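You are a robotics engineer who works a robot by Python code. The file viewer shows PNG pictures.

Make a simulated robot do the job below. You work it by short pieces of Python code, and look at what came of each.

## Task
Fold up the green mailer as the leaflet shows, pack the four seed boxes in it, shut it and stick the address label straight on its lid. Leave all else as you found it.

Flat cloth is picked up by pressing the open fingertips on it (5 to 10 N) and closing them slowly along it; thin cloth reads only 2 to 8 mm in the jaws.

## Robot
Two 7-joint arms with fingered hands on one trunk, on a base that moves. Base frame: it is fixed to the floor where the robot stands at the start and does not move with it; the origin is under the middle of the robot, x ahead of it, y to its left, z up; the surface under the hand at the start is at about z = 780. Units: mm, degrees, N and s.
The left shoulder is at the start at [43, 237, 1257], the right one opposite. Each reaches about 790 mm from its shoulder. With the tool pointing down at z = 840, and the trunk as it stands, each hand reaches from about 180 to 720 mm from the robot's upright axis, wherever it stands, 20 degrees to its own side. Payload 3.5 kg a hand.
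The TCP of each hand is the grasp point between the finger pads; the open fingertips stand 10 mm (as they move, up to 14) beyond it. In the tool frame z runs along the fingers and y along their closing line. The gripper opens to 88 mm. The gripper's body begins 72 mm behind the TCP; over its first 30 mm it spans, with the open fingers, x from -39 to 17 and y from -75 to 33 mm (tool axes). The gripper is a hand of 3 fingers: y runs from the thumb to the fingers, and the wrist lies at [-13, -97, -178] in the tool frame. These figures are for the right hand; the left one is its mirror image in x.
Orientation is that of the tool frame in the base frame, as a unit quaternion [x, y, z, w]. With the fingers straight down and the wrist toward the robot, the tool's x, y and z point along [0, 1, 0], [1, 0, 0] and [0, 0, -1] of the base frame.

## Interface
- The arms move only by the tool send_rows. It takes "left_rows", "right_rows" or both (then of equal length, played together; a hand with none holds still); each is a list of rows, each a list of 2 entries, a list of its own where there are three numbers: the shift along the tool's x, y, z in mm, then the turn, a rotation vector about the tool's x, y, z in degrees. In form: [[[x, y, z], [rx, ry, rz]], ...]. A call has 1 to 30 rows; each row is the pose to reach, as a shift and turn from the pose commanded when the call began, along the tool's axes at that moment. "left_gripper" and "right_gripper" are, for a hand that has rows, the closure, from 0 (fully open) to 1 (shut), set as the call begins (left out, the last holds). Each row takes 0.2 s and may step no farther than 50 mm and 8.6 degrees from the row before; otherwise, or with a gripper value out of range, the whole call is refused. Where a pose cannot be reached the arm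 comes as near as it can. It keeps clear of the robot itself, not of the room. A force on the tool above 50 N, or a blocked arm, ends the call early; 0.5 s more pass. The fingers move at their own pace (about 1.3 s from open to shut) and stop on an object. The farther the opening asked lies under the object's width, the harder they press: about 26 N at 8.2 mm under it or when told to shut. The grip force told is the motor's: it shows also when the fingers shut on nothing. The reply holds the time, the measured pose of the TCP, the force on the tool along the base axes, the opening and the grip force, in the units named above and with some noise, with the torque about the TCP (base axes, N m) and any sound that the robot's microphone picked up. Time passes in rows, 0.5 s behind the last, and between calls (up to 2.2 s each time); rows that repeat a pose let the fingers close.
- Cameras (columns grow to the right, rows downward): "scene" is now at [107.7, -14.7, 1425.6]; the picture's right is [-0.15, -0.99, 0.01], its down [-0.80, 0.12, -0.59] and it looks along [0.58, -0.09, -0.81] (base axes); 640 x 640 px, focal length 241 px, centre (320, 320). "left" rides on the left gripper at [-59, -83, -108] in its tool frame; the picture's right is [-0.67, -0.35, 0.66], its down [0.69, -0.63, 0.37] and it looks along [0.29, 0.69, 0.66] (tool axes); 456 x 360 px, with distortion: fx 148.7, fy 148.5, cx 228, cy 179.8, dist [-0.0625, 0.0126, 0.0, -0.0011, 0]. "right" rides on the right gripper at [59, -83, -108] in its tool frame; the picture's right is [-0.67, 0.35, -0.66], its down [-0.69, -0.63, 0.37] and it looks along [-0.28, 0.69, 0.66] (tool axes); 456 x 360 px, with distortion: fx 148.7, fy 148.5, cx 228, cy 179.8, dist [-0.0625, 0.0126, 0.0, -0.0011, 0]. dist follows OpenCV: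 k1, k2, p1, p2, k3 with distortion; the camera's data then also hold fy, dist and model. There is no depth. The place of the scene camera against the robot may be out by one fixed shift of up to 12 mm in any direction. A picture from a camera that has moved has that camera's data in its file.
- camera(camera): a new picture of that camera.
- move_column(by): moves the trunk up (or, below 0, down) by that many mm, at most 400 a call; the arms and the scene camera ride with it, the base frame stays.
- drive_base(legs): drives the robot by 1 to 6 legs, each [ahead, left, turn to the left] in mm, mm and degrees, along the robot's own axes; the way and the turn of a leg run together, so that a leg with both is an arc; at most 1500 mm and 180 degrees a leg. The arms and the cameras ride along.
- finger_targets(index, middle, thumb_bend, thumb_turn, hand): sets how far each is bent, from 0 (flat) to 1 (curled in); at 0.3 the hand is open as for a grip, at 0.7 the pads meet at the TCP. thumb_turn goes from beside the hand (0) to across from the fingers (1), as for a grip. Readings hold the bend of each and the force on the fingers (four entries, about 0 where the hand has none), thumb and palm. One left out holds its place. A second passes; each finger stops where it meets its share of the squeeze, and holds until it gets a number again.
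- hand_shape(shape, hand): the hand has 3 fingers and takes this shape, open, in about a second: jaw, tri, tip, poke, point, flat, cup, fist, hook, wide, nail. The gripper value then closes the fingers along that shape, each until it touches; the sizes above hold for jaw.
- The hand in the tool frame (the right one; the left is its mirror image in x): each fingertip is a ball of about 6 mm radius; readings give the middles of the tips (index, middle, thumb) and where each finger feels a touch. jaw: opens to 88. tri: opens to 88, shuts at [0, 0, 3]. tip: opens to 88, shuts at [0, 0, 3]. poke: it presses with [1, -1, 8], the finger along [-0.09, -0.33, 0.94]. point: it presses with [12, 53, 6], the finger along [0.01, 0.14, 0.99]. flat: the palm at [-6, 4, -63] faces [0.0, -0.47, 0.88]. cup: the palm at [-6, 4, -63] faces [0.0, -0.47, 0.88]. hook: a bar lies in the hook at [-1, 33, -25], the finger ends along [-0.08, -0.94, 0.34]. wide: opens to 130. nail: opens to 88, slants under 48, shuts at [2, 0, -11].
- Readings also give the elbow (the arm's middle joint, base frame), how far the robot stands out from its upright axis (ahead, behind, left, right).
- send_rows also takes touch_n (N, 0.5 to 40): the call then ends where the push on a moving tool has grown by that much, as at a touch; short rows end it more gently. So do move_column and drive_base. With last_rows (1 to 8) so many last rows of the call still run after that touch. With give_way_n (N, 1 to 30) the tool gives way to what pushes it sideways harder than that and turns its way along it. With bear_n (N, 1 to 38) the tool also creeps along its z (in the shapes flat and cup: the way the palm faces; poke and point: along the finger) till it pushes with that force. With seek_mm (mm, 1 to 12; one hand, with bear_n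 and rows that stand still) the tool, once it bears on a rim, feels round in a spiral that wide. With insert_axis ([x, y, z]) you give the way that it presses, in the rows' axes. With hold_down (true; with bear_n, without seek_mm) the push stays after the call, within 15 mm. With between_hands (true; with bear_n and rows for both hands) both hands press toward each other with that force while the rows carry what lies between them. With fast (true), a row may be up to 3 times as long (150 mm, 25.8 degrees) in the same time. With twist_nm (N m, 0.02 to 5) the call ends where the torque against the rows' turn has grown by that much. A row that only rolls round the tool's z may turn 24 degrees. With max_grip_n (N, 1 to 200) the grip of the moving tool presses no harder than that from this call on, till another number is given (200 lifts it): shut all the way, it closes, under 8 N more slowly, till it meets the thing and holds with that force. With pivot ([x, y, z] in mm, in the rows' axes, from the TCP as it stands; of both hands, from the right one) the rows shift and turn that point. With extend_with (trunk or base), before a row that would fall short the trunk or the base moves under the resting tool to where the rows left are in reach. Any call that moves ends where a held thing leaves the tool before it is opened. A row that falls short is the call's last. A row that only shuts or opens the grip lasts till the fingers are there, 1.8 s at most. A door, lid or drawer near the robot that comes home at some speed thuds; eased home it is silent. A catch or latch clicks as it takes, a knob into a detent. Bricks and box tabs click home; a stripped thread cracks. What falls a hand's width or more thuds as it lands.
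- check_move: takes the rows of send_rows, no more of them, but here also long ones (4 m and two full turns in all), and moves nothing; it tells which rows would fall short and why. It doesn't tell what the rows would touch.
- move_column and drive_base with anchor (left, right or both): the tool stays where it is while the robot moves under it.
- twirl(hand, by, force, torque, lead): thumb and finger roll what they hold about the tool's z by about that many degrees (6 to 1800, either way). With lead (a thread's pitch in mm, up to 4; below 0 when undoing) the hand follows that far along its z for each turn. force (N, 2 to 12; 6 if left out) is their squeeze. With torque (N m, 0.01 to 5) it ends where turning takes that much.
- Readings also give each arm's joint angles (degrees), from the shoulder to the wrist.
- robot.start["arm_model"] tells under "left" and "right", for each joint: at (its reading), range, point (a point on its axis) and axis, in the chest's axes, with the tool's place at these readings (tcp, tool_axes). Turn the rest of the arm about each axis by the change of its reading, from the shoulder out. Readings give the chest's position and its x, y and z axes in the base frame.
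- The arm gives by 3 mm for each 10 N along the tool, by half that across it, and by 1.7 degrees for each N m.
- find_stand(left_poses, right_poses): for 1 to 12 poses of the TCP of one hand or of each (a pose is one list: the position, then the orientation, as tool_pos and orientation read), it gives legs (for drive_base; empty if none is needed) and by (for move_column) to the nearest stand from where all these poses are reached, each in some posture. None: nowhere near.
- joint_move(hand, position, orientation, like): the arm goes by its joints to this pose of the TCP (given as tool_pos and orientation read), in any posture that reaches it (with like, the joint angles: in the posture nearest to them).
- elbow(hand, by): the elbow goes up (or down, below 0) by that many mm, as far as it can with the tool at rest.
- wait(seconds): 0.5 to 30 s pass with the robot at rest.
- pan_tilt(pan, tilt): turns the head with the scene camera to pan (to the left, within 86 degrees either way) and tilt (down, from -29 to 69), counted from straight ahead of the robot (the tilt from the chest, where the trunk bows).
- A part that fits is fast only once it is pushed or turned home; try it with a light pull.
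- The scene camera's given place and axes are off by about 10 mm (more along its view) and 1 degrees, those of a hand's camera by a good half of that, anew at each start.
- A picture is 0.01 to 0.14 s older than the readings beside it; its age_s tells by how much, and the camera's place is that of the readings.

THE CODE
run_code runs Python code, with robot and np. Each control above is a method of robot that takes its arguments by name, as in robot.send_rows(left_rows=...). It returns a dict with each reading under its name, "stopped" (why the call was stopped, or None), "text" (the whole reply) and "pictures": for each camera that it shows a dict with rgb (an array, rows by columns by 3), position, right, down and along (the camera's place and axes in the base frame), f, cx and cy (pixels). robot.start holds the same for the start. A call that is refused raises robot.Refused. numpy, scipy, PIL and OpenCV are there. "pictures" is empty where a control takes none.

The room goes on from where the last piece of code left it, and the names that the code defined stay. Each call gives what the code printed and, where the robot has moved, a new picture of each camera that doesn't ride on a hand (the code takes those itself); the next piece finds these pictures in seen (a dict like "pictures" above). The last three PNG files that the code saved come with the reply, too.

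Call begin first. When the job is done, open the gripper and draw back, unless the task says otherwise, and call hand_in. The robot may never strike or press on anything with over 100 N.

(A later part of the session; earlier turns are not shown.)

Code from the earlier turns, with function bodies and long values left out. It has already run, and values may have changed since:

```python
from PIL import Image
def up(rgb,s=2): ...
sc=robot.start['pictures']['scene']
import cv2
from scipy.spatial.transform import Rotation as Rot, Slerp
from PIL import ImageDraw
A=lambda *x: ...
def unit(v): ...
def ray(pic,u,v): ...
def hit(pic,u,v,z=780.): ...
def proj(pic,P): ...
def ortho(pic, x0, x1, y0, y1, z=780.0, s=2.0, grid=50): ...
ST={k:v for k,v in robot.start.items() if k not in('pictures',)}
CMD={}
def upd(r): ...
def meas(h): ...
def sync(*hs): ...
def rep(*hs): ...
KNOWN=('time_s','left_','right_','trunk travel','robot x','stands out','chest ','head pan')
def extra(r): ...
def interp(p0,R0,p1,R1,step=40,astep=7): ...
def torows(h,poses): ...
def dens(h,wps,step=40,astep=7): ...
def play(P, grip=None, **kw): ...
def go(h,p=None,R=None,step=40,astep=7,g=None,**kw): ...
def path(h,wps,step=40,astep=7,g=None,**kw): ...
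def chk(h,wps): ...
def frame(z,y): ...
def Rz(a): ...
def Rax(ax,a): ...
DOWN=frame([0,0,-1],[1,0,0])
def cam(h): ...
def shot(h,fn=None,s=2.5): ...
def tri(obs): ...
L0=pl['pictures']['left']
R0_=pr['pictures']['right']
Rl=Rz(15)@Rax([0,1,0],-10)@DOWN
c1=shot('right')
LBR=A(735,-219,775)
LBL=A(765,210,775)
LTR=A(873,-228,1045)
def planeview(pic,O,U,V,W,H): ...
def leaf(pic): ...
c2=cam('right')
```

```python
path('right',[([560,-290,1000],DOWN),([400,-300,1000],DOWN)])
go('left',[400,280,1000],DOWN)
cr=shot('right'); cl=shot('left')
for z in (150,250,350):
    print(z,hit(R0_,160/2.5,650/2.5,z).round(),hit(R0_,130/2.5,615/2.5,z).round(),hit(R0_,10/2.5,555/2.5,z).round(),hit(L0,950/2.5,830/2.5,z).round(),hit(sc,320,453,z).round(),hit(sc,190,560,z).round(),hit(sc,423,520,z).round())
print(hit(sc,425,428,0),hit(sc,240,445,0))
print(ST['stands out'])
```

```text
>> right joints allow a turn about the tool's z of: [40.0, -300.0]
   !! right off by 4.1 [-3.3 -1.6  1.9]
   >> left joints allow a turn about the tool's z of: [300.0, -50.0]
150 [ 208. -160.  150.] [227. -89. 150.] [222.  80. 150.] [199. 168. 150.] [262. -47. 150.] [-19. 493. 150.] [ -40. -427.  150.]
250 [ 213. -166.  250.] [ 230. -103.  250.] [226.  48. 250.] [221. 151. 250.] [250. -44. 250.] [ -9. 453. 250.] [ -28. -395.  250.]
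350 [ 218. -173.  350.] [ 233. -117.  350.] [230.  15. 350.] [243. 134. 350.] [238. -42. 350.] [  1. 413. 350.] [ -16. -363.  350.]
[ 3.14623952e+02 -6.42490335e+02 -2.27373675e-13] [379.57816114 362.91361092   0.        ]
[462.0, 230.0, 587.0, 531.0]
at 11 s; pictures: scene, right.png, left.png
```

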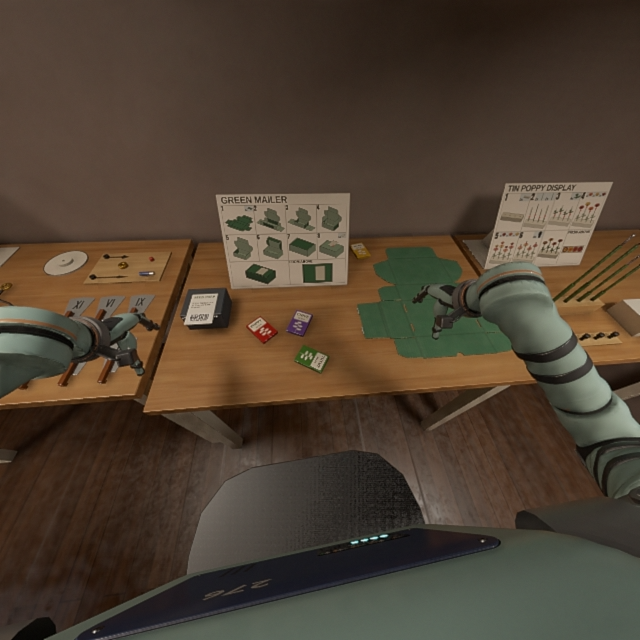

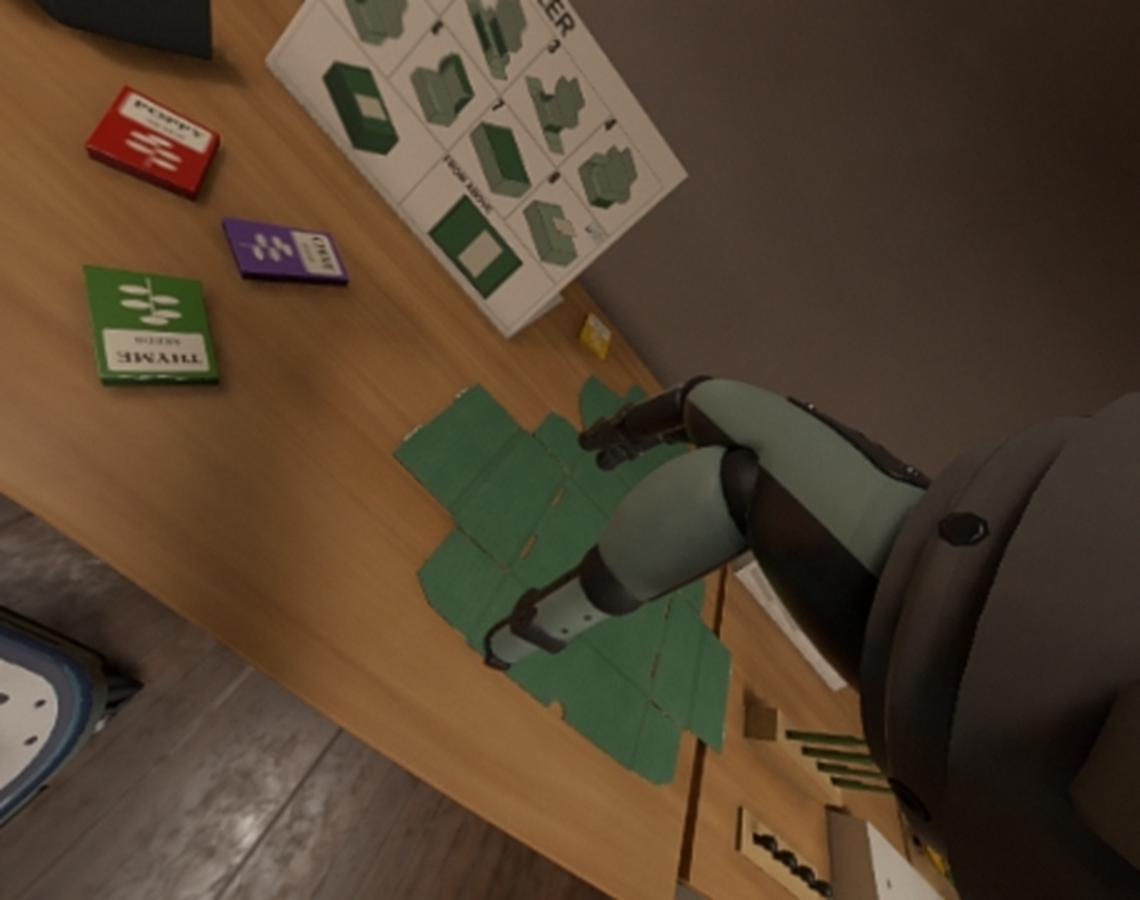

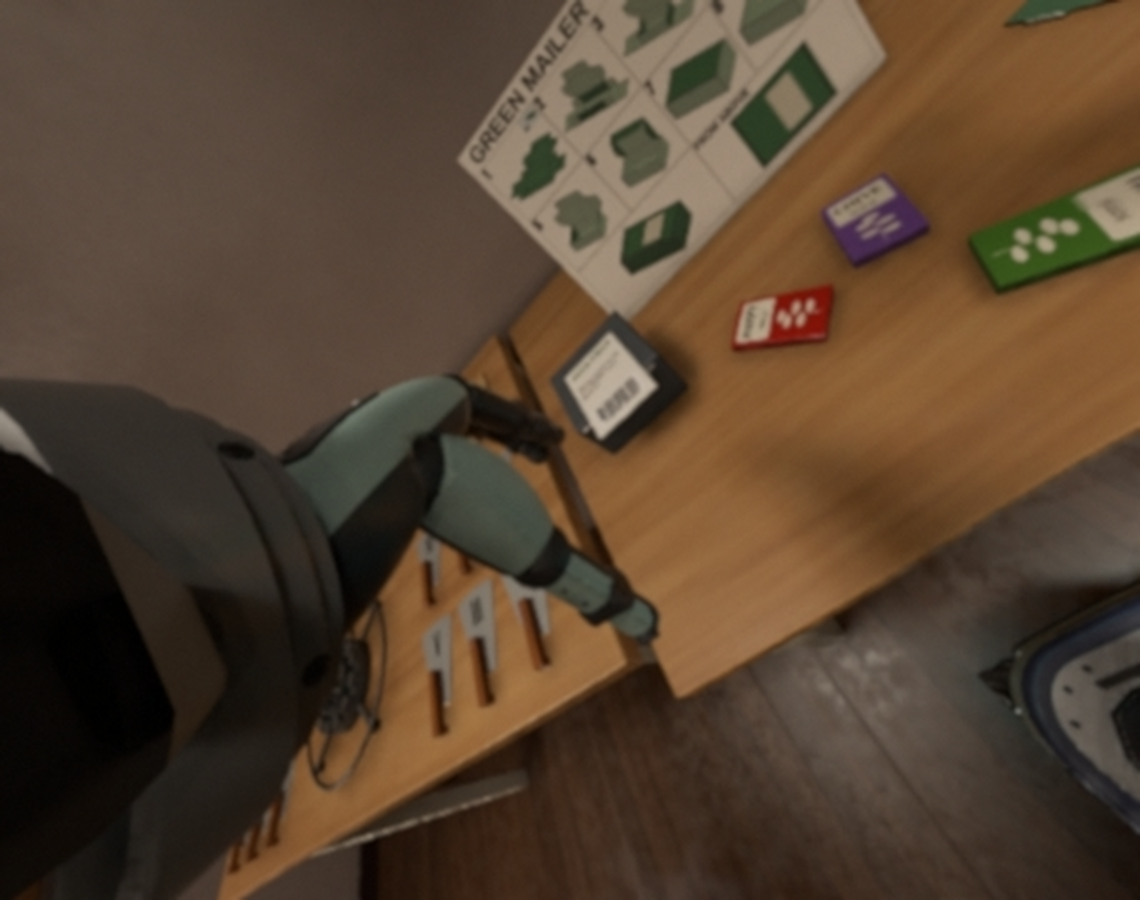

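```python
play({'right':dens('right',[([380,-200,1020],DOWN)]),'left':dens('left',[([380,220,1020],DOWN)])})
r=upd(robot.drive_base(legs=[[0,0,-3.7],[30,-460,0]])); extra(r); sync()
print(ST['robot x, y, heading'],ST['stands out'])
r=upd(robot.pan_tilt(pan=0,tilt=55)); extra(r)
rep()
```

```text
>> left joints allow a turn about the tool's z of: [320.0, -30.0]
   >> right joints allow a turn about the tool's z of: [10.0, -320.0]
   !! right off by 4.6 [-3.8 -2.5  0.8]
[1.8, -457.9, -3.6] [443.0, 238.0, 559.0, 493.0]
t=17.1 stopped=None
 left p=[ 394.5 -261.8 1022.6] z=[ 0.  0. -1.] y=[ 1.   -0.06  0.  ] F=[0.1, -0.3, 0.7] gap=87.6 grip=0.0 ff=[0.0, 0.0, 0.0, 0.0, 0.0, 0.0] J=[32, 64, -34, 141, 75, -110, 103]
 right p=[ 365.8 -683.6 1021.9] z=[ 0.  0. -1.] y=[ 1.   -0.06  0.  ] F=[-0.1, -0.3, -0.2] gap=87.9 grip=0.1 ff=[0.0, 0.0, 0.0, 0.1, 0.1, 0.0] J=[23, 41, -20, 141, 78, -136, 100]
at 17 s; pictures: scene
```

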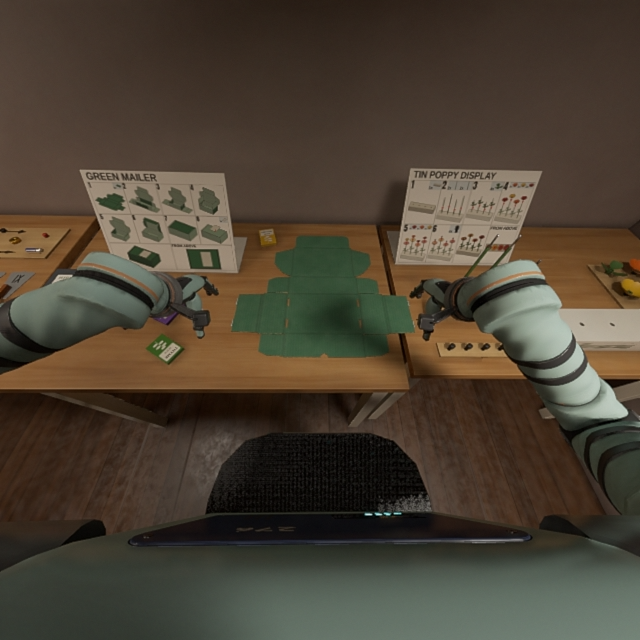

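```python
WO=A(1.8,-457.9,0); WR=Rz(-3.6)
def toW(p): return WR.T@(A(p)-WO)
def toB(p): return WR@A(p)+WO
def meas(h): return toW(ST[h+'_tool_pos']), WR.T@Rot.from_quat(ST[h+'_orientation']).as_matrix()
def picW(c):
    c=dict(c); c['position']=toW(c['position'])
    for k in('right','down','along'): c[k]=WR.T@c[k]
    return c
def cam(h): return picW(robot.camera(camera=h)['pictures'][h])
def force(h): return WR.T@A(ST[h+'_wrist_force'])
def tips(h):
    p,R=meas(h); return p+A(ST[h+'_fingertips'])@R.T
KNOWN=KNOWN+('left joints allow','right joints allow')
def rep(*hs):
    s='t=%.1f stopped=%s'%(ST['time_s'],ST.get('stopped'))
    for h in (hs or('left','right')):
        p,R=meas(h)
        s+='\n %s p=%s z=%s y=%s F=%s gap=%s grip=%s ff=%s J=%s\n    tips=%s'%(h,p.round(1),R[:,2].round(2),R[:,1].round(2),force(h).round(1),ST[h+'_finger_gap'],ST[h+'_grip_force'],ST.get(h+'_finger forces'),np.round(ST[h+'_joint angles']).astype(int).tolist(),tips(h).round(1).tolist())
    print(s)
sync()
s1=cam('scene')
ortho(s1,260,1000,-450,450,z=775,s=1.6).save('o.png')
go('left',[400,300,850],DOWN)
rep('left')
r=go('left',[400,300,765],DOWN,step=4,touch_n=2.5)
rep('left'); print(r['text'])
```

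```text
t=19.1 stopped=None
 left p=[398.8 299.1 850.6] z=[ 0.  0. -1.] y=[ 1. -0.  0.] F=[-0.3 -0.6  0.6] gap=87.6 grip=0.1 ff=[0.0, 0.1, 0.1, 0.0, 0.0, 0.1] J=[11, 61, -36, 117, 40, -68, 74]
    tips=[[447.1, 293.7, 848.7], [449.0, 308.4, 847.1], [348.5, 299.6, 849.7]]
   >> stopped in row 18 (left hand): the force on the tool changed by as much as was asked; the commanded pose now lies on the row's line, as far along as the tool got
t=23.2 stopped=stopped in row 18 (left hand): the force on the tool changed by as much as was asked; the commanded pose now lies on the row's line, as far along as the tool got
 left p=[399.3 299.8 788.7] z=[ 0.  0. -1.] y=[ 1. -0.  0.] F=[-0.2 -0.7  0.2] gap=87.6 grip=0.1 ff=[0.0, 0.0, 0.1, 0.1, 0.0, 0.0] J=[9, 54, -39, 107, 30, -59, 70]
    tips=[[447.6, 294.3, 786.8], [449.5, 309.0, 785.2], [349.0, 300.2, 787.8]]
time_s: 23.2
left_tool_pos: [419.1, -183.8, 788.7]
left_orientation: [0.729, 0.684, 0.0, 0.0]
left_wrist_force: [-0.2, -0.7, 0.2]
left_wrist_torque: [-0.07, 0.02, 0.03]
left_finger_gap: 87.6
left_grip_force: 0.1
left_shape: jaw
left_bend: [0.3, 0.3, 0.3, 0.97]
left_finger forces: [0.0, 0.0, 0.1, 0.1, 0.0, 0.0]
left_fingertips: [[-5.4, 48.3, 1.9], [9.3, 50.2, 3.5], [0.4, -50.3, 0.9]]
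left_joint angles: [9.1, 54.3, -39.3, 107.0, 30.5, -58.6, 70.3]
left_elbow: [111.7, 11.4, 1057.7]
right_tool_pos: [366.2, -683.4, 1021.9]
right_orientation: [0.729, 0.685, 0.001, 0.0]
right_wrist_force: [-0.7, 0.6, 0.1]
right_wrist_torque: [0.01, 0.02, 0.04]
right_finger_gap: 87.9
right_grip_force: 0.1
right_shape: jaw
right_bend: [0.3, 0.3, 0.3, 0.97]
right_finger forces: [0.0, 0.0, 0.0, 0.0, 0.0, 0.0]
right_fingertips: [[5.3, 49.5, 2.0], [-9.3, 50.1, 3.1], [0.2, -50.1, 0.9]]
right_joint angles: [23.3, 40.6, -20.1, 140.8, 77.9, -135.4, 99.6]
right_elbow: [129.7, -887.2, 1035.7]
left joints allow a turn about the tool's z of: [40.0, -130.0]
trunk travel left (down, up): [-322.0, 133.0]
robot x, y, heading: [1.8, -457.8, -3.6]
stands out: [464.0, 238.0, 550.0, 492.0]
chest position: [-11.6, -457.0, 1246.1]
chest axes: [[0.9967, -0.0643, -0.0502], [0.0643, 0.9979, -0.0005], [0.0502, -0.0027, 0.9987]]
head pan, tilt: [-0.1, 55.0]
stopped in row 18 (left hand): the force on the tool changed by as much as was asked; the commanded pose now lies on the row's line, as far along as the tool got
at 23 s; pictures: scene, o.png
```

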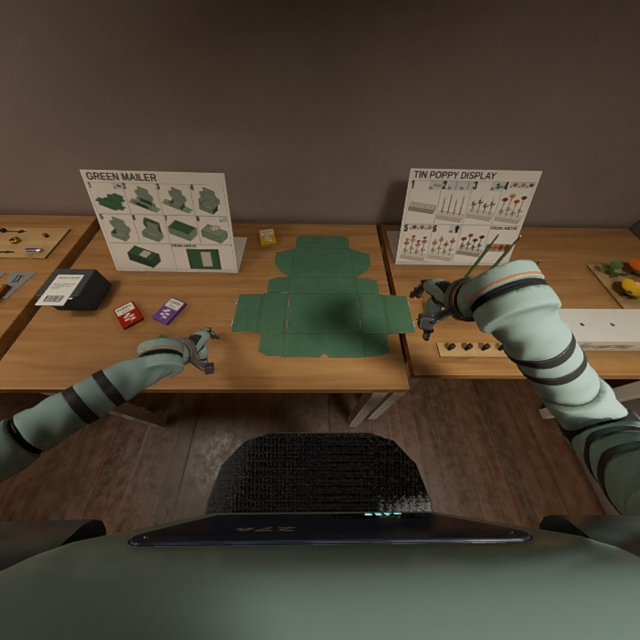

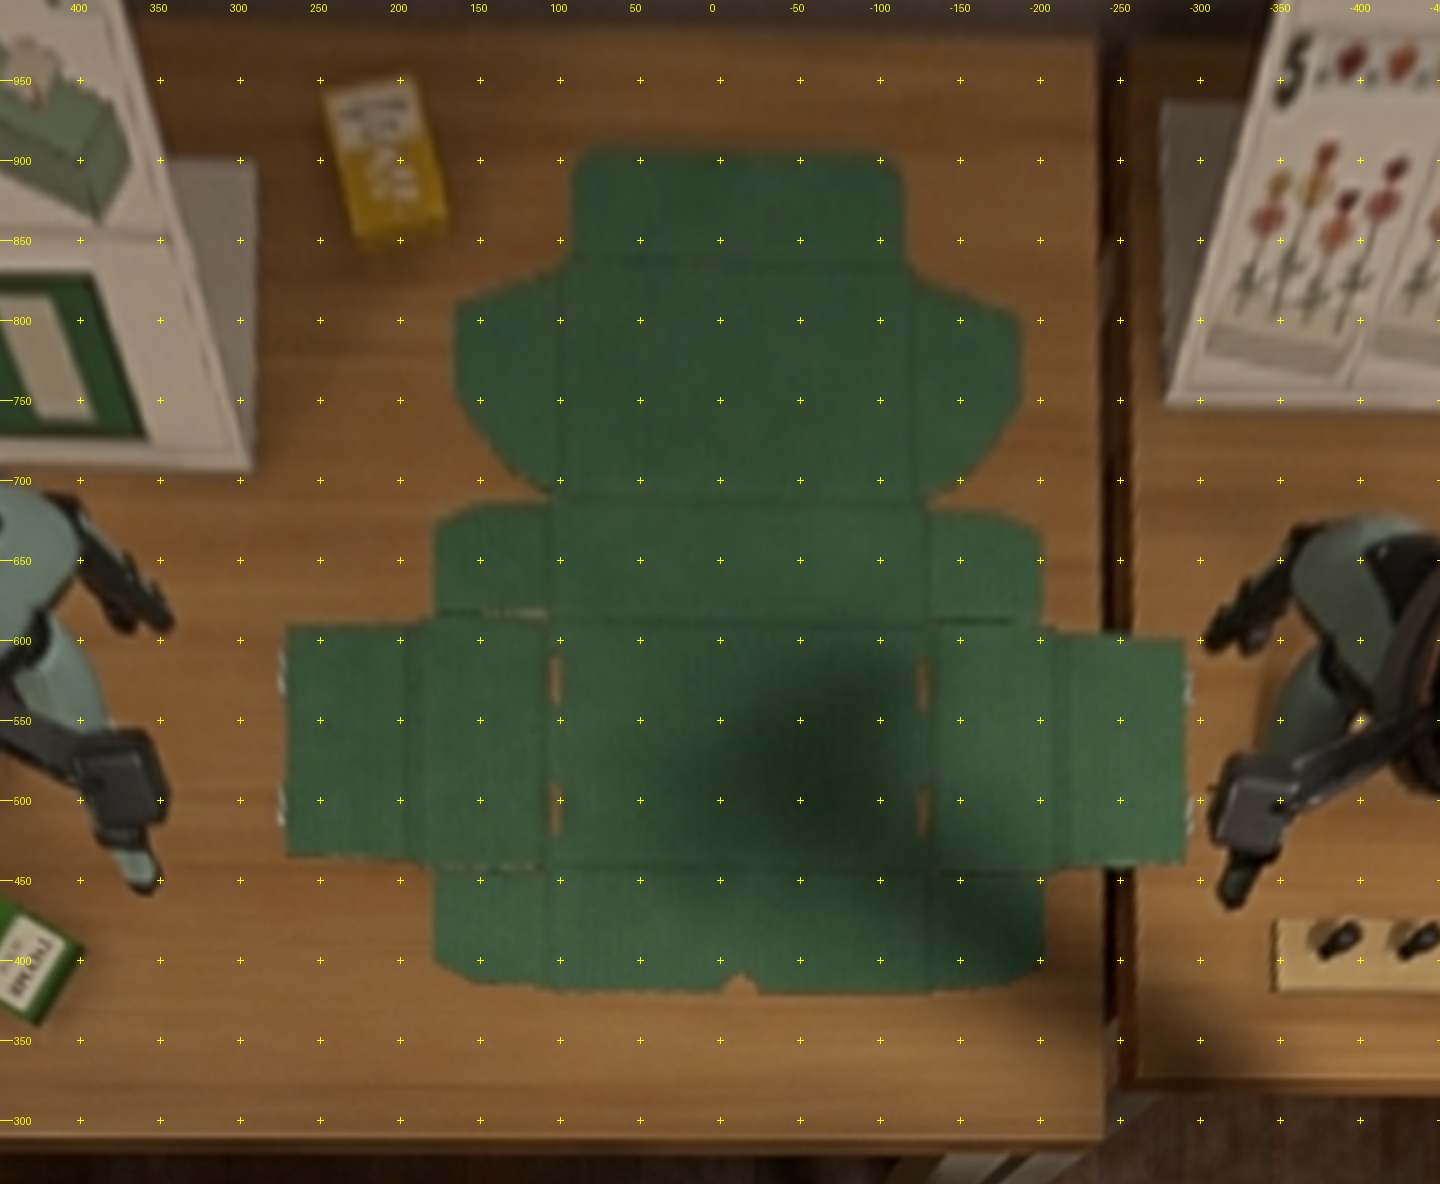

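```python
ZT=779.5
go('left',[400,300,830])
cl1=shot('left')
go('left',[400,300,950])
cl2=cam('left')
go('right',[400,-200,900],DOWN)
cr1=shot('right')
ortho(cr1,300,950,-320,320,z=ZT+2,s=1.8).save('o.png')
```

```text
at 27 s; pictures: scene, left.png, right.png, o.png
```

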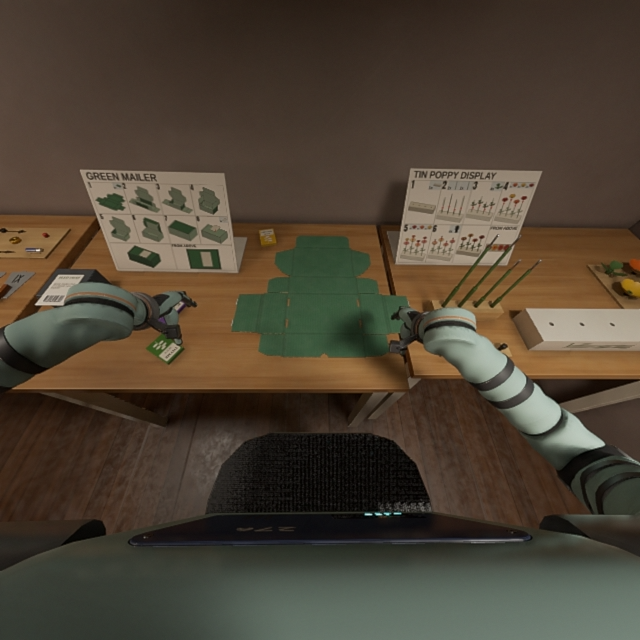

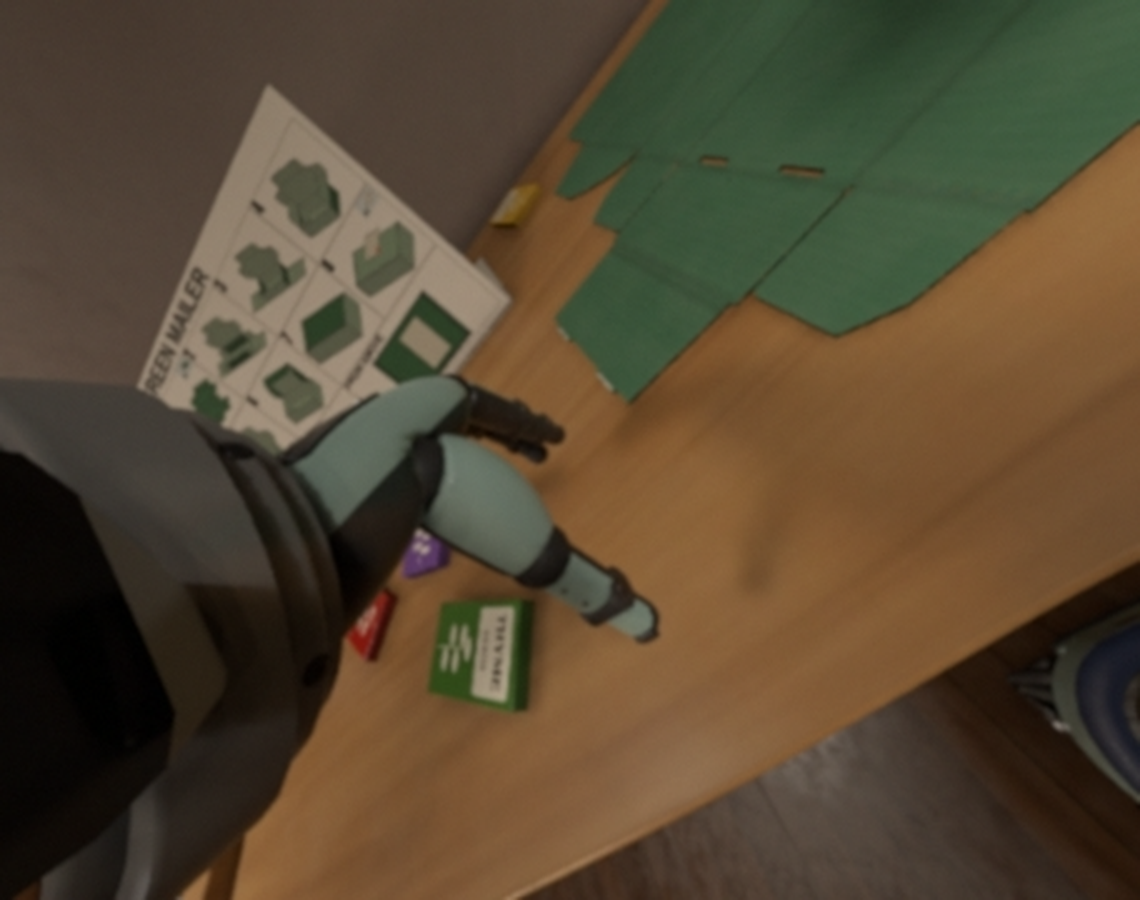

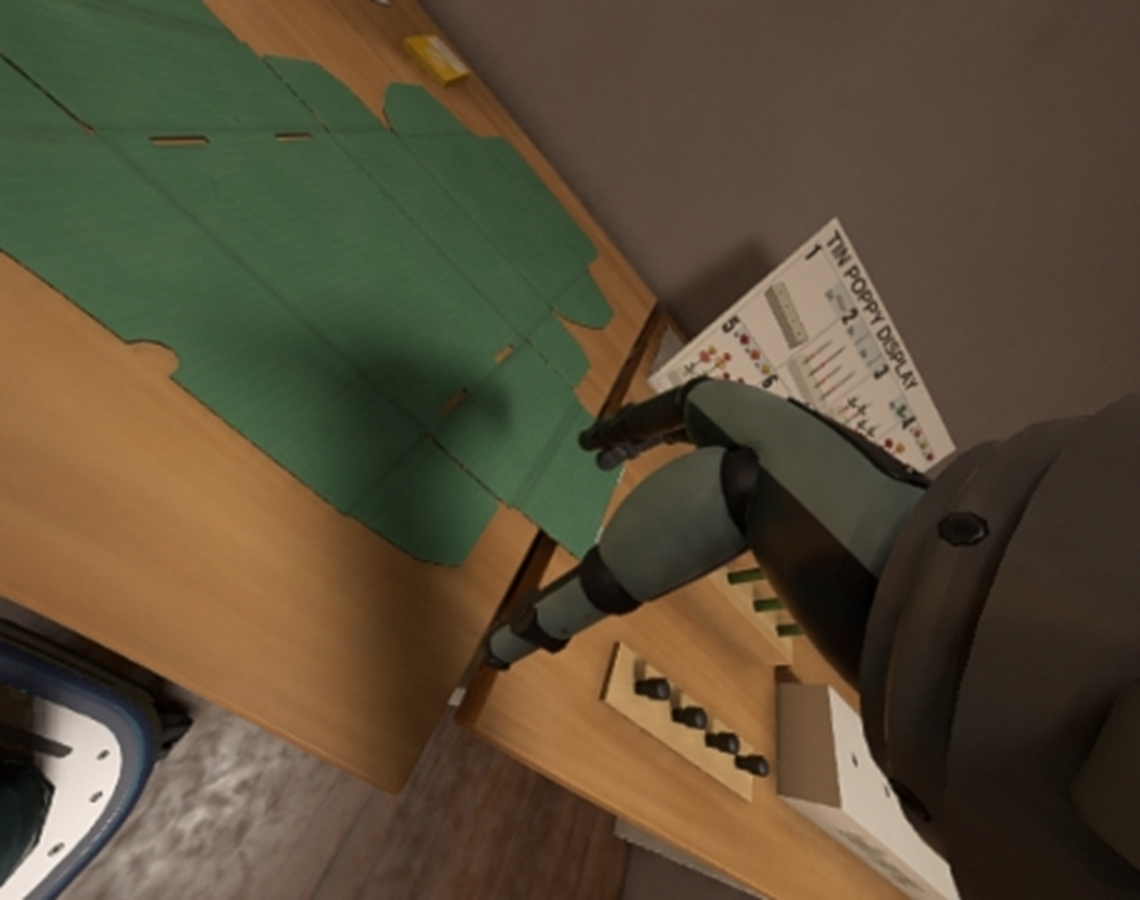

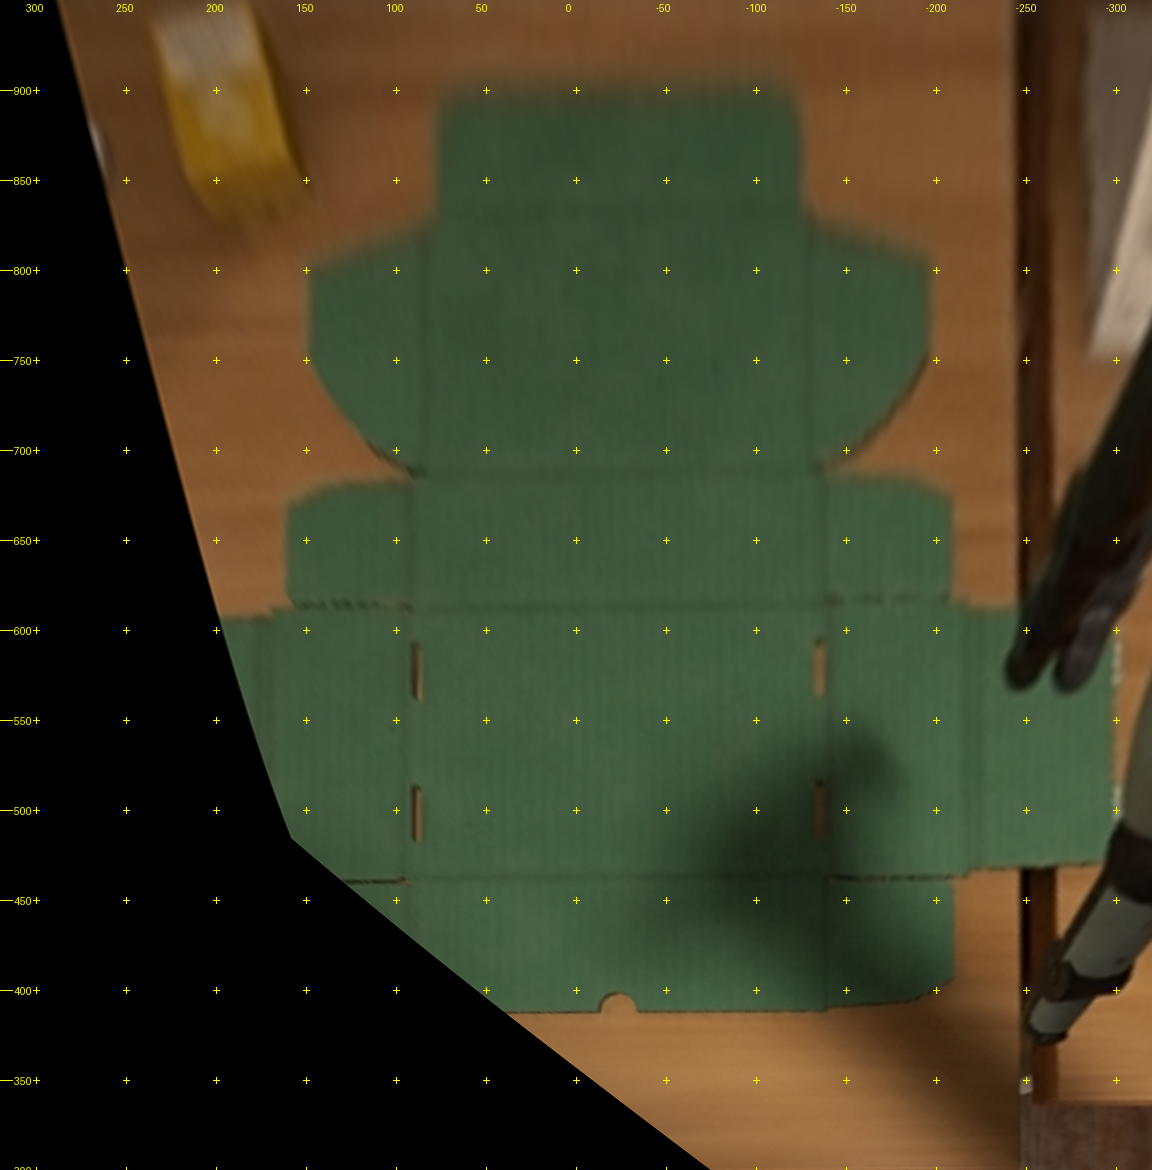

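```python
CAL=[]
def grab(h):
    c=cam(h); 
    if h!='scene': c['tool']=meas(h)
    c['name']=h; CAL.append(c); return c
def gg(h,p,R):
    go(h,p,R); upd(robot.wait(seconds=0.5)); grab(h)
go('left',[380,330,1000],DOWN)
grab('scene')
gg('right',[430,-170,900],DOWN)
gg('right',[520,-150,960],DOWN)
gg('right',[560,-150,900],Rz(40)@DOWN)
gg('right',[640,-100,940],Rz(75)@DOWN)
gg('right',[500,-60,1000],Rz(20)@Rax([0,1,0],20)@DOWN)
gg('right',[430,-60,900],Rz(-25)@DOWN)
rep('right')
go('right',[380,-230,1020],DOWN)
gg('left',[430,130,900],DOWN)
gg('left',[520,110,960],DOWN)
gg('left',[560,110,900],Rz(-40)@DOWN)
gg('left',[640,60,940],Rz(-75)@DOWN)
gg('left',[500,20,1000],Rz(-20)@Rax([0,1,0],20)@DOWN)
gg('left',[430,20,900],Rz(25)@DOWN)
rep('left')
go('left',[380,280,1020],DOWN)
ims=[ortho(c,350,930,-320,300,z=ZT+2,s=.6,grid=0) for c in CAL[1:]]
W_,H_=ims[0].size
M=Image.new('RGB',(W_*4,H_*3))
for i,im in enumerate(ims): M.paste(im,((i%4)*W_,(i//4)*H_))
M.save('o.png')
```

```text
>> right hand out of reach, approached as far as the arm can: row 5 (row 5: the arm is stretched; short by 8.0 mm and 3.0 degrees)
   !! right off by 8.1 [-6.3 -3.6 -3.6]
   !! right off by 7.3 [-5.9  3.6 -2.3]
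   !! right off by 8.6 [-5.6  5.8 -2.9]
t=41.6 stopped=None
 right p=[424.5 -54.1 897.1] z=[ 0.  0. -1.] y=[ 0.89 -0.46  0.  ] F=[ 0.5 -0.2  0.3] gap=87.9 grip=0.0 ff=[0.0, 0.1, 0.0, 0.0, 0.0, 0.0] J=[47, 22, -63, 105, 64, -137, 150]
    tips=[[470.9, -72.3, 895.1], [464.6, -85.5, 894.0], [380.2, -30.7, 896.2]]
   !! right off by 15.3 [-11.2   9.2  -4.8]
   >> left hand out of reach, approached as far as the arm can: row 5 (row 5: the arm is stretched; short by 10.0 mm and 3.0 degrees)
   !! left off by 10.3 [-8.3  4.6 -4.1]
   !! left off by 8.8 [-6.2 -4.6 -4.3]
   !! left off by 11.3 [-6.7 -8.4 -3.5]
t=59.0 stopped=None
 left p=[423.3  11.4 896.5] z=[ 0. -0. -1.] y=[0.88 0.47 0.  ] F=[ 0.4 -0.3 -0.2] gap=87.6 grip=0.1 ff=[0.1, 0.0, 0.0, 0.0, 0.0, 0.0] J=[69, 21, -85, 99, 78, -124, 166]
    tips=[[468.4, 29.5, 894.7], [463.1, 43.4, 893.0], [378.8, -12.1, 895.5]]
   !! left off by 23.3 [-20.8 -10.1  -2.5]
at 61 s; pictures: scene, o.png
```

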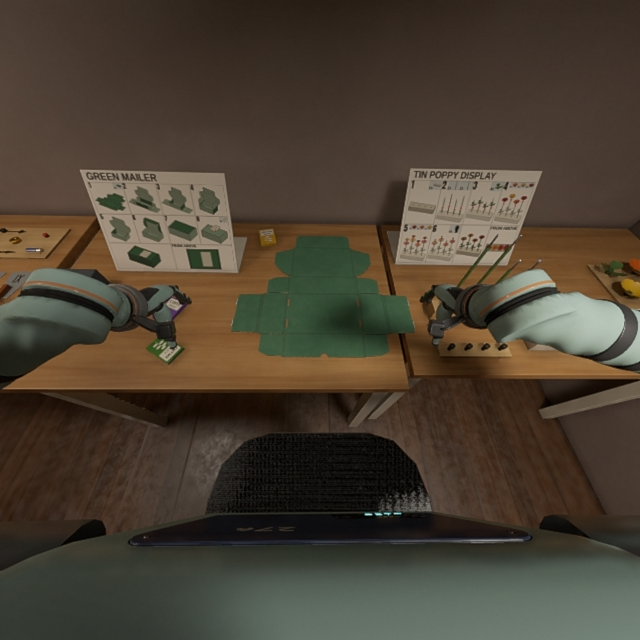

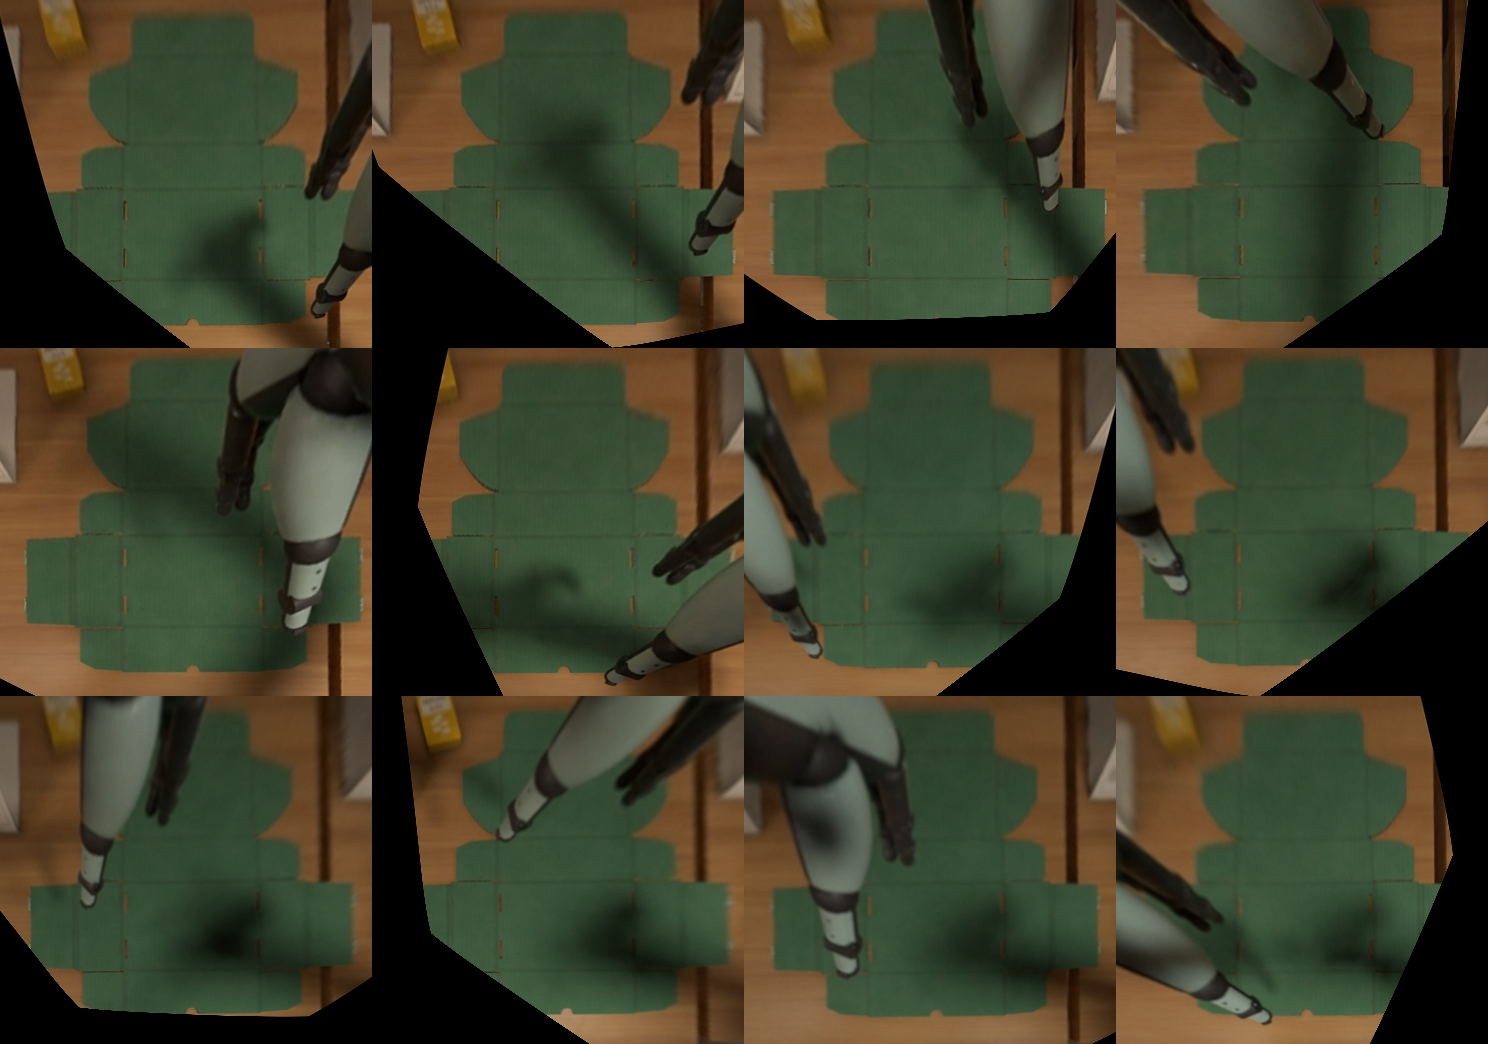

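```python
_play=play
def play(P,grip=None,**kw):
    n=max(len(v) for v in P.values())
    P={h:list(v)+[v[-1]]*(n-len(v)) for h,v in P.items()}
    for i in range(0,n,30):
        a={h+'_rows':torows(h,v[i:i+30]) for h,v in P.items()}
        if grip and i==0:
            for h,g in grip.items(): a[h+'_gripper']=g
        r=upd(robot.send_rows(**a,**kw)); extra(r)
        short='out of reach' in r['text'] or 'short by' in r['text']
        if r['stopped'] or short or 'bear_n' in kw or 'give_way_n' in kw:
            sync(*P.keys())
            if r['stopped'] or short:
                r['bad']=True; return r
        else:
            for h,v in P.items():
                CMD[h]=v[min(i+29,n-1)]
                e=np.linalg.norm(meas(h)[0]-CMD[h][0])
                if e>3: print('   !! %s off by %.1f'%(h,e),(meas(h)[0]-CMD[h][0]).round(1))
                if np.linalg.norm(force(h))<1.6 and e>1.2: sync(h)
    return r
sync()
from scipy.optimize import least_squares
from scipy.ndimage import map_coordinates
def corr(c,d):
    c=dict(c); Rc=np.stack([c['right'],c['down'],c['along']],1)
    c['position']=c['position']+Rc@d[:3]
    Rc=Rc@Rot.from_rotvec(np.radians(d[3:6])).as_matrix()
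    c['right'],c['down'],c['along']=Rc.T
    return c
# edges: (param idx, axis, sign, range)
dims0=A(150,186,71,275,186,172,101,365,150,150)
ED=[(0,0,-1,(-110,-18)),(0,0,-1,(18,110)),(7,0,1,(-80,80))]
for s in(1,-1):
    ED+=[(1,1,s,(-126,-84)),(3,1,s,(-18,18)),(4,1,s,(84,126)),(5,1,s,(222,256)),(6,1,s,(305,342))]
    for s2 in(1,-1): ED+=[(2,0,s2,(s*206,s*216)),(2,0,s2,(s*245,s*268))]
def edgepts(dims,pose):
    P=[];N=[]
    R=Rz(pose[2])
    for k,ax,s,(a,b) in ED:
        for t in np.linspace(a,b,max(3,int(abs(b-a)/8))):
            q=np.zeros(3); q[ax]=s*dims[k]; q[1-ax]=t; n=np.zeros(3); n[ax]=s
            P.append(R@q+[pose[0],pose[1],0]); N.append(R@n)
    return np.array(P),np.array(N)
def chroma(c):
    f=np.asarray(c['rgb'],float); return f
def findedges(c,P,N,w):
    f=chroma(c); out=[]
    ts=np.linspace(-w,w,61)
    for i,(p,n) in enumerate(zip(P,N)):
        Q=p+ts[:,None]*n; Q[:,2]=ZT+1
        uv=proj(c,Q)
        if uv.min()<3 or uv[:,0].max()>f.shape[1]-3 or uv[:,1].max()>f.shape[0]-3: continue
        col=np.stack([map_coordinates(f[...,k],[uv[:,1]-.5,uv[:,0]-.5],order=1) for k in range(3)],1)
        a=col[:6].mean(0); b=col[-6:].mean(0)
        if not(a[1]>1.15*a[0] and a[1]>1.2*a[2] and b[0]>1.3*b[1] and b[0]>90): continue
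        s_=(col[:,0]-a[0])/(b[0]-a[0]); j=np.where((s_[:-1]<.5)&(s_[1:]>=.5))[0]
        if len(j)!=1: continue
        j=j[0]; t=(.5-s_[j])/(s_[j+1]-s_[j]); out.append((i,uv[j]+t*(uv[j+1]-uv[j])))
    return out
names=['scene','right','left']
x=np.concatenate([np.zeros(18),dims0,[538,-23,0]])
x[:3]=[0,0,0]
for it,w in enumerate((20,12,10)):
    P,N=edgepts(x[18:28],x[28:])
    OB=[]
    for c in CAL:
        k=names.index(c['name']); OB.append(findedges(corr(c,x[6*k:6*k+6]),P,N,w))
    RAY=[]
    for c,ob in zip(CAL,OB):
        Rc=np.stack([c['right'],c['down'],c['along']],1)
        RAY.append((np.array([i for i,_ in ob]),np.array([np.linalg.solve(Rc,ray(c,*uv)) for _,uv in ob])))
    def res(x,split=False):
        P,N=edgepts(x[18:28],x[28:]); out=[]
        for c,(idx,dc) in zip(CAL,RAY):
            k=names.index(c['name']); cc=corr(c,x[6*k:6*k+6]); Rc=np.stack([cc['right'],cc['down'],cc['along']],1)
            d=dc@Rc.T; z=np.where(np.sum(d*N[idx],1)<0,ZT,ZT+1.8)
            t=(z-cc['position'][2])/d[:,2]; H=cc['position']+d*t[:,None]
            e=np.sum((H-P[idx])*N[idx],1)
            sc_=t/c['f']*np.sqrt(1+(np.sum(d*N[idx],1)/d[:,2])**2)
            out.append(e/sc_ if not split else e)
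        if split: return out
        pri=np.concatenate([x[6*k:6*k+6]/A(8,8,8,1,1,1) for k in range(3)])*0.5
        return np.concatenate(out+[pri,(x[18:28]-dims0)*.01])
    x=least_squares(res,x,loss='soft_l1',f_scale=.4).x
    print([len(o) for o in OB],[round(float(np.median(np.abs(e))),2) for e in res(x,True)])
print(x[:18].reshape(3,6).round(2)); print(x[18:28].round(1),x[28:].round(2))
DC={n:x[6*k:6*k+6].copy() for k,n in enumerate(names)}
```

```text
[86, 59, 63, 45, 53, 86, 65, 39, 47, 34, 49, 72, 63] [0.48, 0.59, 0.53, 0.61, 0.82, 0.46, 0.42, 0.36, 0.62, 0.51, 0.58, 0.47, 0.48]
[98, 67, 65, 55, 57, 85, 66, 40, 58, 41, 52, 62, 58] [0.28, 0.56, 0.5, 0.62, 0.76, 0.38, 0.36, 0.37, 0.49, 0.37, 0.52, 0.4, 0.39]
[80, 51, 65, 50, 56, 83, 66, 43, 58, 41, 48, 61, 42] [0.28, 0.63, 0.51, 0.65, 0.69, 0.35, 0.32, 0.36, 0.51, 0.38, 0.53, 0.34, 0.35]
[[-8.33e+00 -2.19e+00  1.89e+00  6.10e-01  1.10e+00 -3.20e-01]
 [-3.80e-01 -1.27e+00 -2.62e+00  1.00e-02  7.00e-02  5.50e-01]
 [-3.79e+00  2.83e+00 -1.36e+01  4.30e-01  1.80e-01  6.60e-01]]
[153.7 190.2  73.1 280.3 189.7 177.2 104.9 374.8 150.  150. ] [ 5.4284e+02 -1.8950e+01 -2.5000e-01]
at 61 s; pictures: none, as the robot has not moved
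```

```python
def cam(h):
    return corr(picW(robot.camera(camera=h)['pictures'][h]),DC[h])
def crop(c,box,s,marks=None,lines=None,gain=1.0):
    x0,y0,x1,y1=[int(v) for v in box]
    a=np.clip(np.asarray(c['rgb'],float)*gain,0,255).astype(np.uint8)
    im=Image.fromarray(a).crop((x0,y0,x1,y1)).resize((int((x1-x0)*s),int((y1-y0)*s)),Image.BICUBIC); d=ImageDraw.Draw(im)
    if marks is not None:
        for P in marks:
            u,v=(proj(c,P)[0]-[x0,y0])*s; r=6*c['f']/np.linalg.norm(A(P)-c['position'])*s
            d.ellipse([u-r,v-r,u+r,v+r],outline=(255,0,0))
    if lines is not None:
        for L in lines:
            L=np.array(L,float); Q=np.concatenate([np.linspace(a_,b_,8) for a_,b_ in zip(L[:-1],L[1:])])
            uv=(proj(c,Q)-[x0,y0])*s
            if uv.min()>-5e3: d.line([tuple(q) for q in uv],fill=(255,255,0))
    return im
def side(ims,fn='o.png',cols=None):
    cols=cols or len(ims); rows=(len(ims)+cols-1)//cols
    w=max(i.width for i in ims); h=max(i.height for i in ims)
    M=Image.new('RGB',(w*cols,h*rows))
    for k,i in enumerate(ims): M.paste(i,((k%cols)*w,(k//cols)*h))
    M.save(fn)
a=cam('right'); b=cam('left'); s=cam('scene')
side([crop(a,(180,150,290,280),4,tips('right'),gain=1.5),crop(b,(170,150,280,280),4,tips('left'),gain=1.5),crop(s,(400,260,510,390),4,tips('right'),gain=1.5),crop(s,(110,260,220,390),4,tips('left'),gain=1.5)])
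```

```text
at 61 s; pictures: o.png
```

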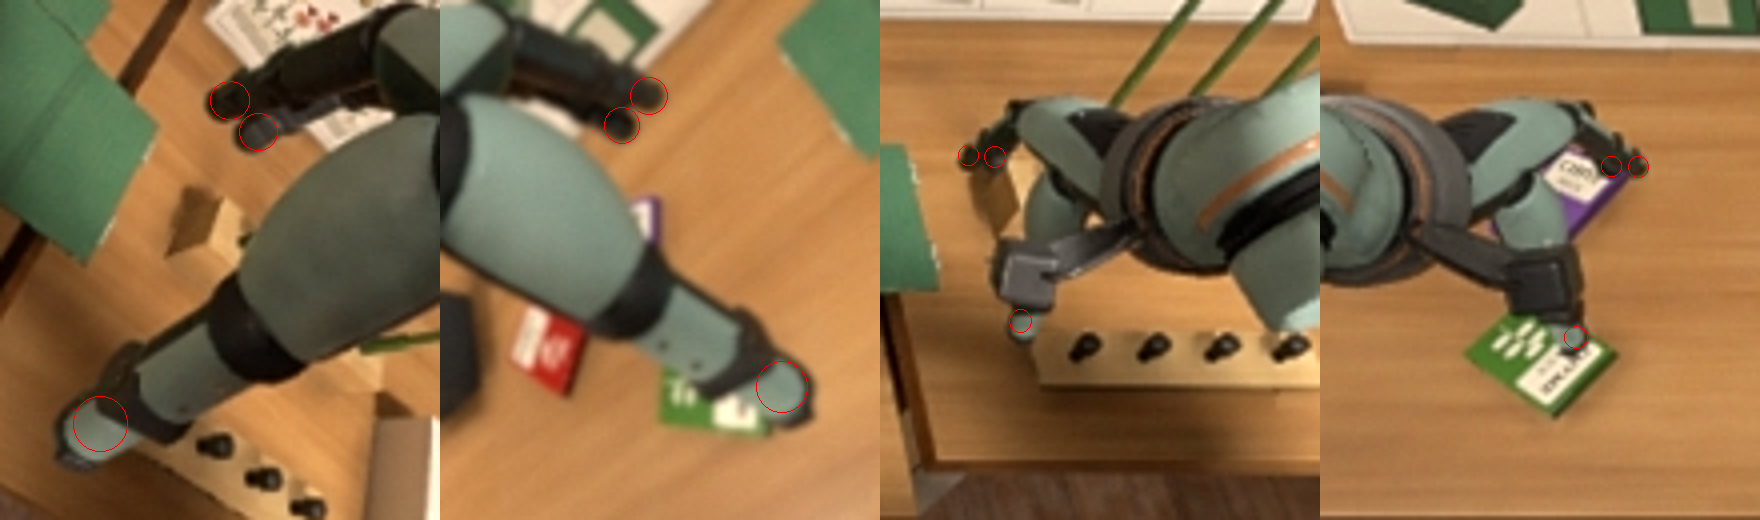

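```python
c=corr(CAL[3],DC['right'])
ortho(c,370,760,-200,290,z=ZT+1.8,s=3,grid=25).save('o.png')
def shape(h,s): r=upd(robot.hand_shape(shape=s,hand=h)); extra(r); return r
def grip(h,g,**kw): 
    return play({h:[CMD[h]]},grip={h:g},**kw)
go('right',[400,-90,1000],Rz(60)@DOWN)
go('left',[380,170,980],Rz(-50)@DOWN)
ims=[]
for sh,g in(('nail',0.),('nail',.6),('nail',1.),('poke',None),('point',None),('jaw',1.),('tip',1.),('flat',None)):
    shape('right',sh)
    if g is not None: grip('right',g)
    print(sh,g,ST['right_fingertips'],ST['right_bend'],ST['right_finger_gap'])
    c=cam('left'); u,v=proj(c,meas('right')[0]+[0,0,50])[0]
    ims.append(crop(c,(u-70,v-70,u+70,v+70),2.7,tips('right'),gain=1.5))
shape('right','jaw')
side(ims,'h.png',4)
```

```text
!! right off by 3.7 [-3.1  2.  -0.5]
nail 0.0 [[0.1, 48.0, 1.4], [-7.6, -3.0, -38.8], [0.2, -50.1, 0.9]] [0.31, 0.93, 0.3, 0.97] 86.3
nail 0.6 [[1.0, 22.4, -9.9], [-8.0, -2.9, -40.4], [0.1, -23.5, -12.2]] [0.66, 0.93, 0.43, 1.0] 33.6
nail 1.0 [[4.2, 2.5, -9.6], [-7.3, -2.4, -39.1], [1.6, -6.1, -11.4]] [0.76, 0.93, 0.55, 1.0] 0.0
poke None [[0.9, 3.7, 4.0], [-6.4, -3.4, -38.4], [10.2, 2.2, -31.0]] [0.69, 0.92, 1.0, 0.93] 0.0
point None [[10.7, 51.9, 2.6], [-8.8, -6.2, -45.9], [16.4, 27.9, -23.1]] [0.28, 0.98, 0.99, 0.59] 0.0
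jaw 1.0 [[5.5, 0.3, 3.5], [-9.4, 1.3, 3.8], [-1.4, -6.7, 3.4]] [0.71, 0.71, 0.7, 1.0] 0.0
tip 1.0 [[1.7, 22.6, 2.5], [-8.5, -3.1, -39.1], [0.1, -10.6, 2.9]] [0.54, 0.93, 0.66, 1.0] 23.9
flat None [[8.9, 77.6, -17.4], [-8.6, 82.8, -10.6], [37.9, 44.5, -36.2]] [0.04, 0.05, 0.33, 0.17] 80.3
at 90 s; pictures: scene, o.png, h.png
```

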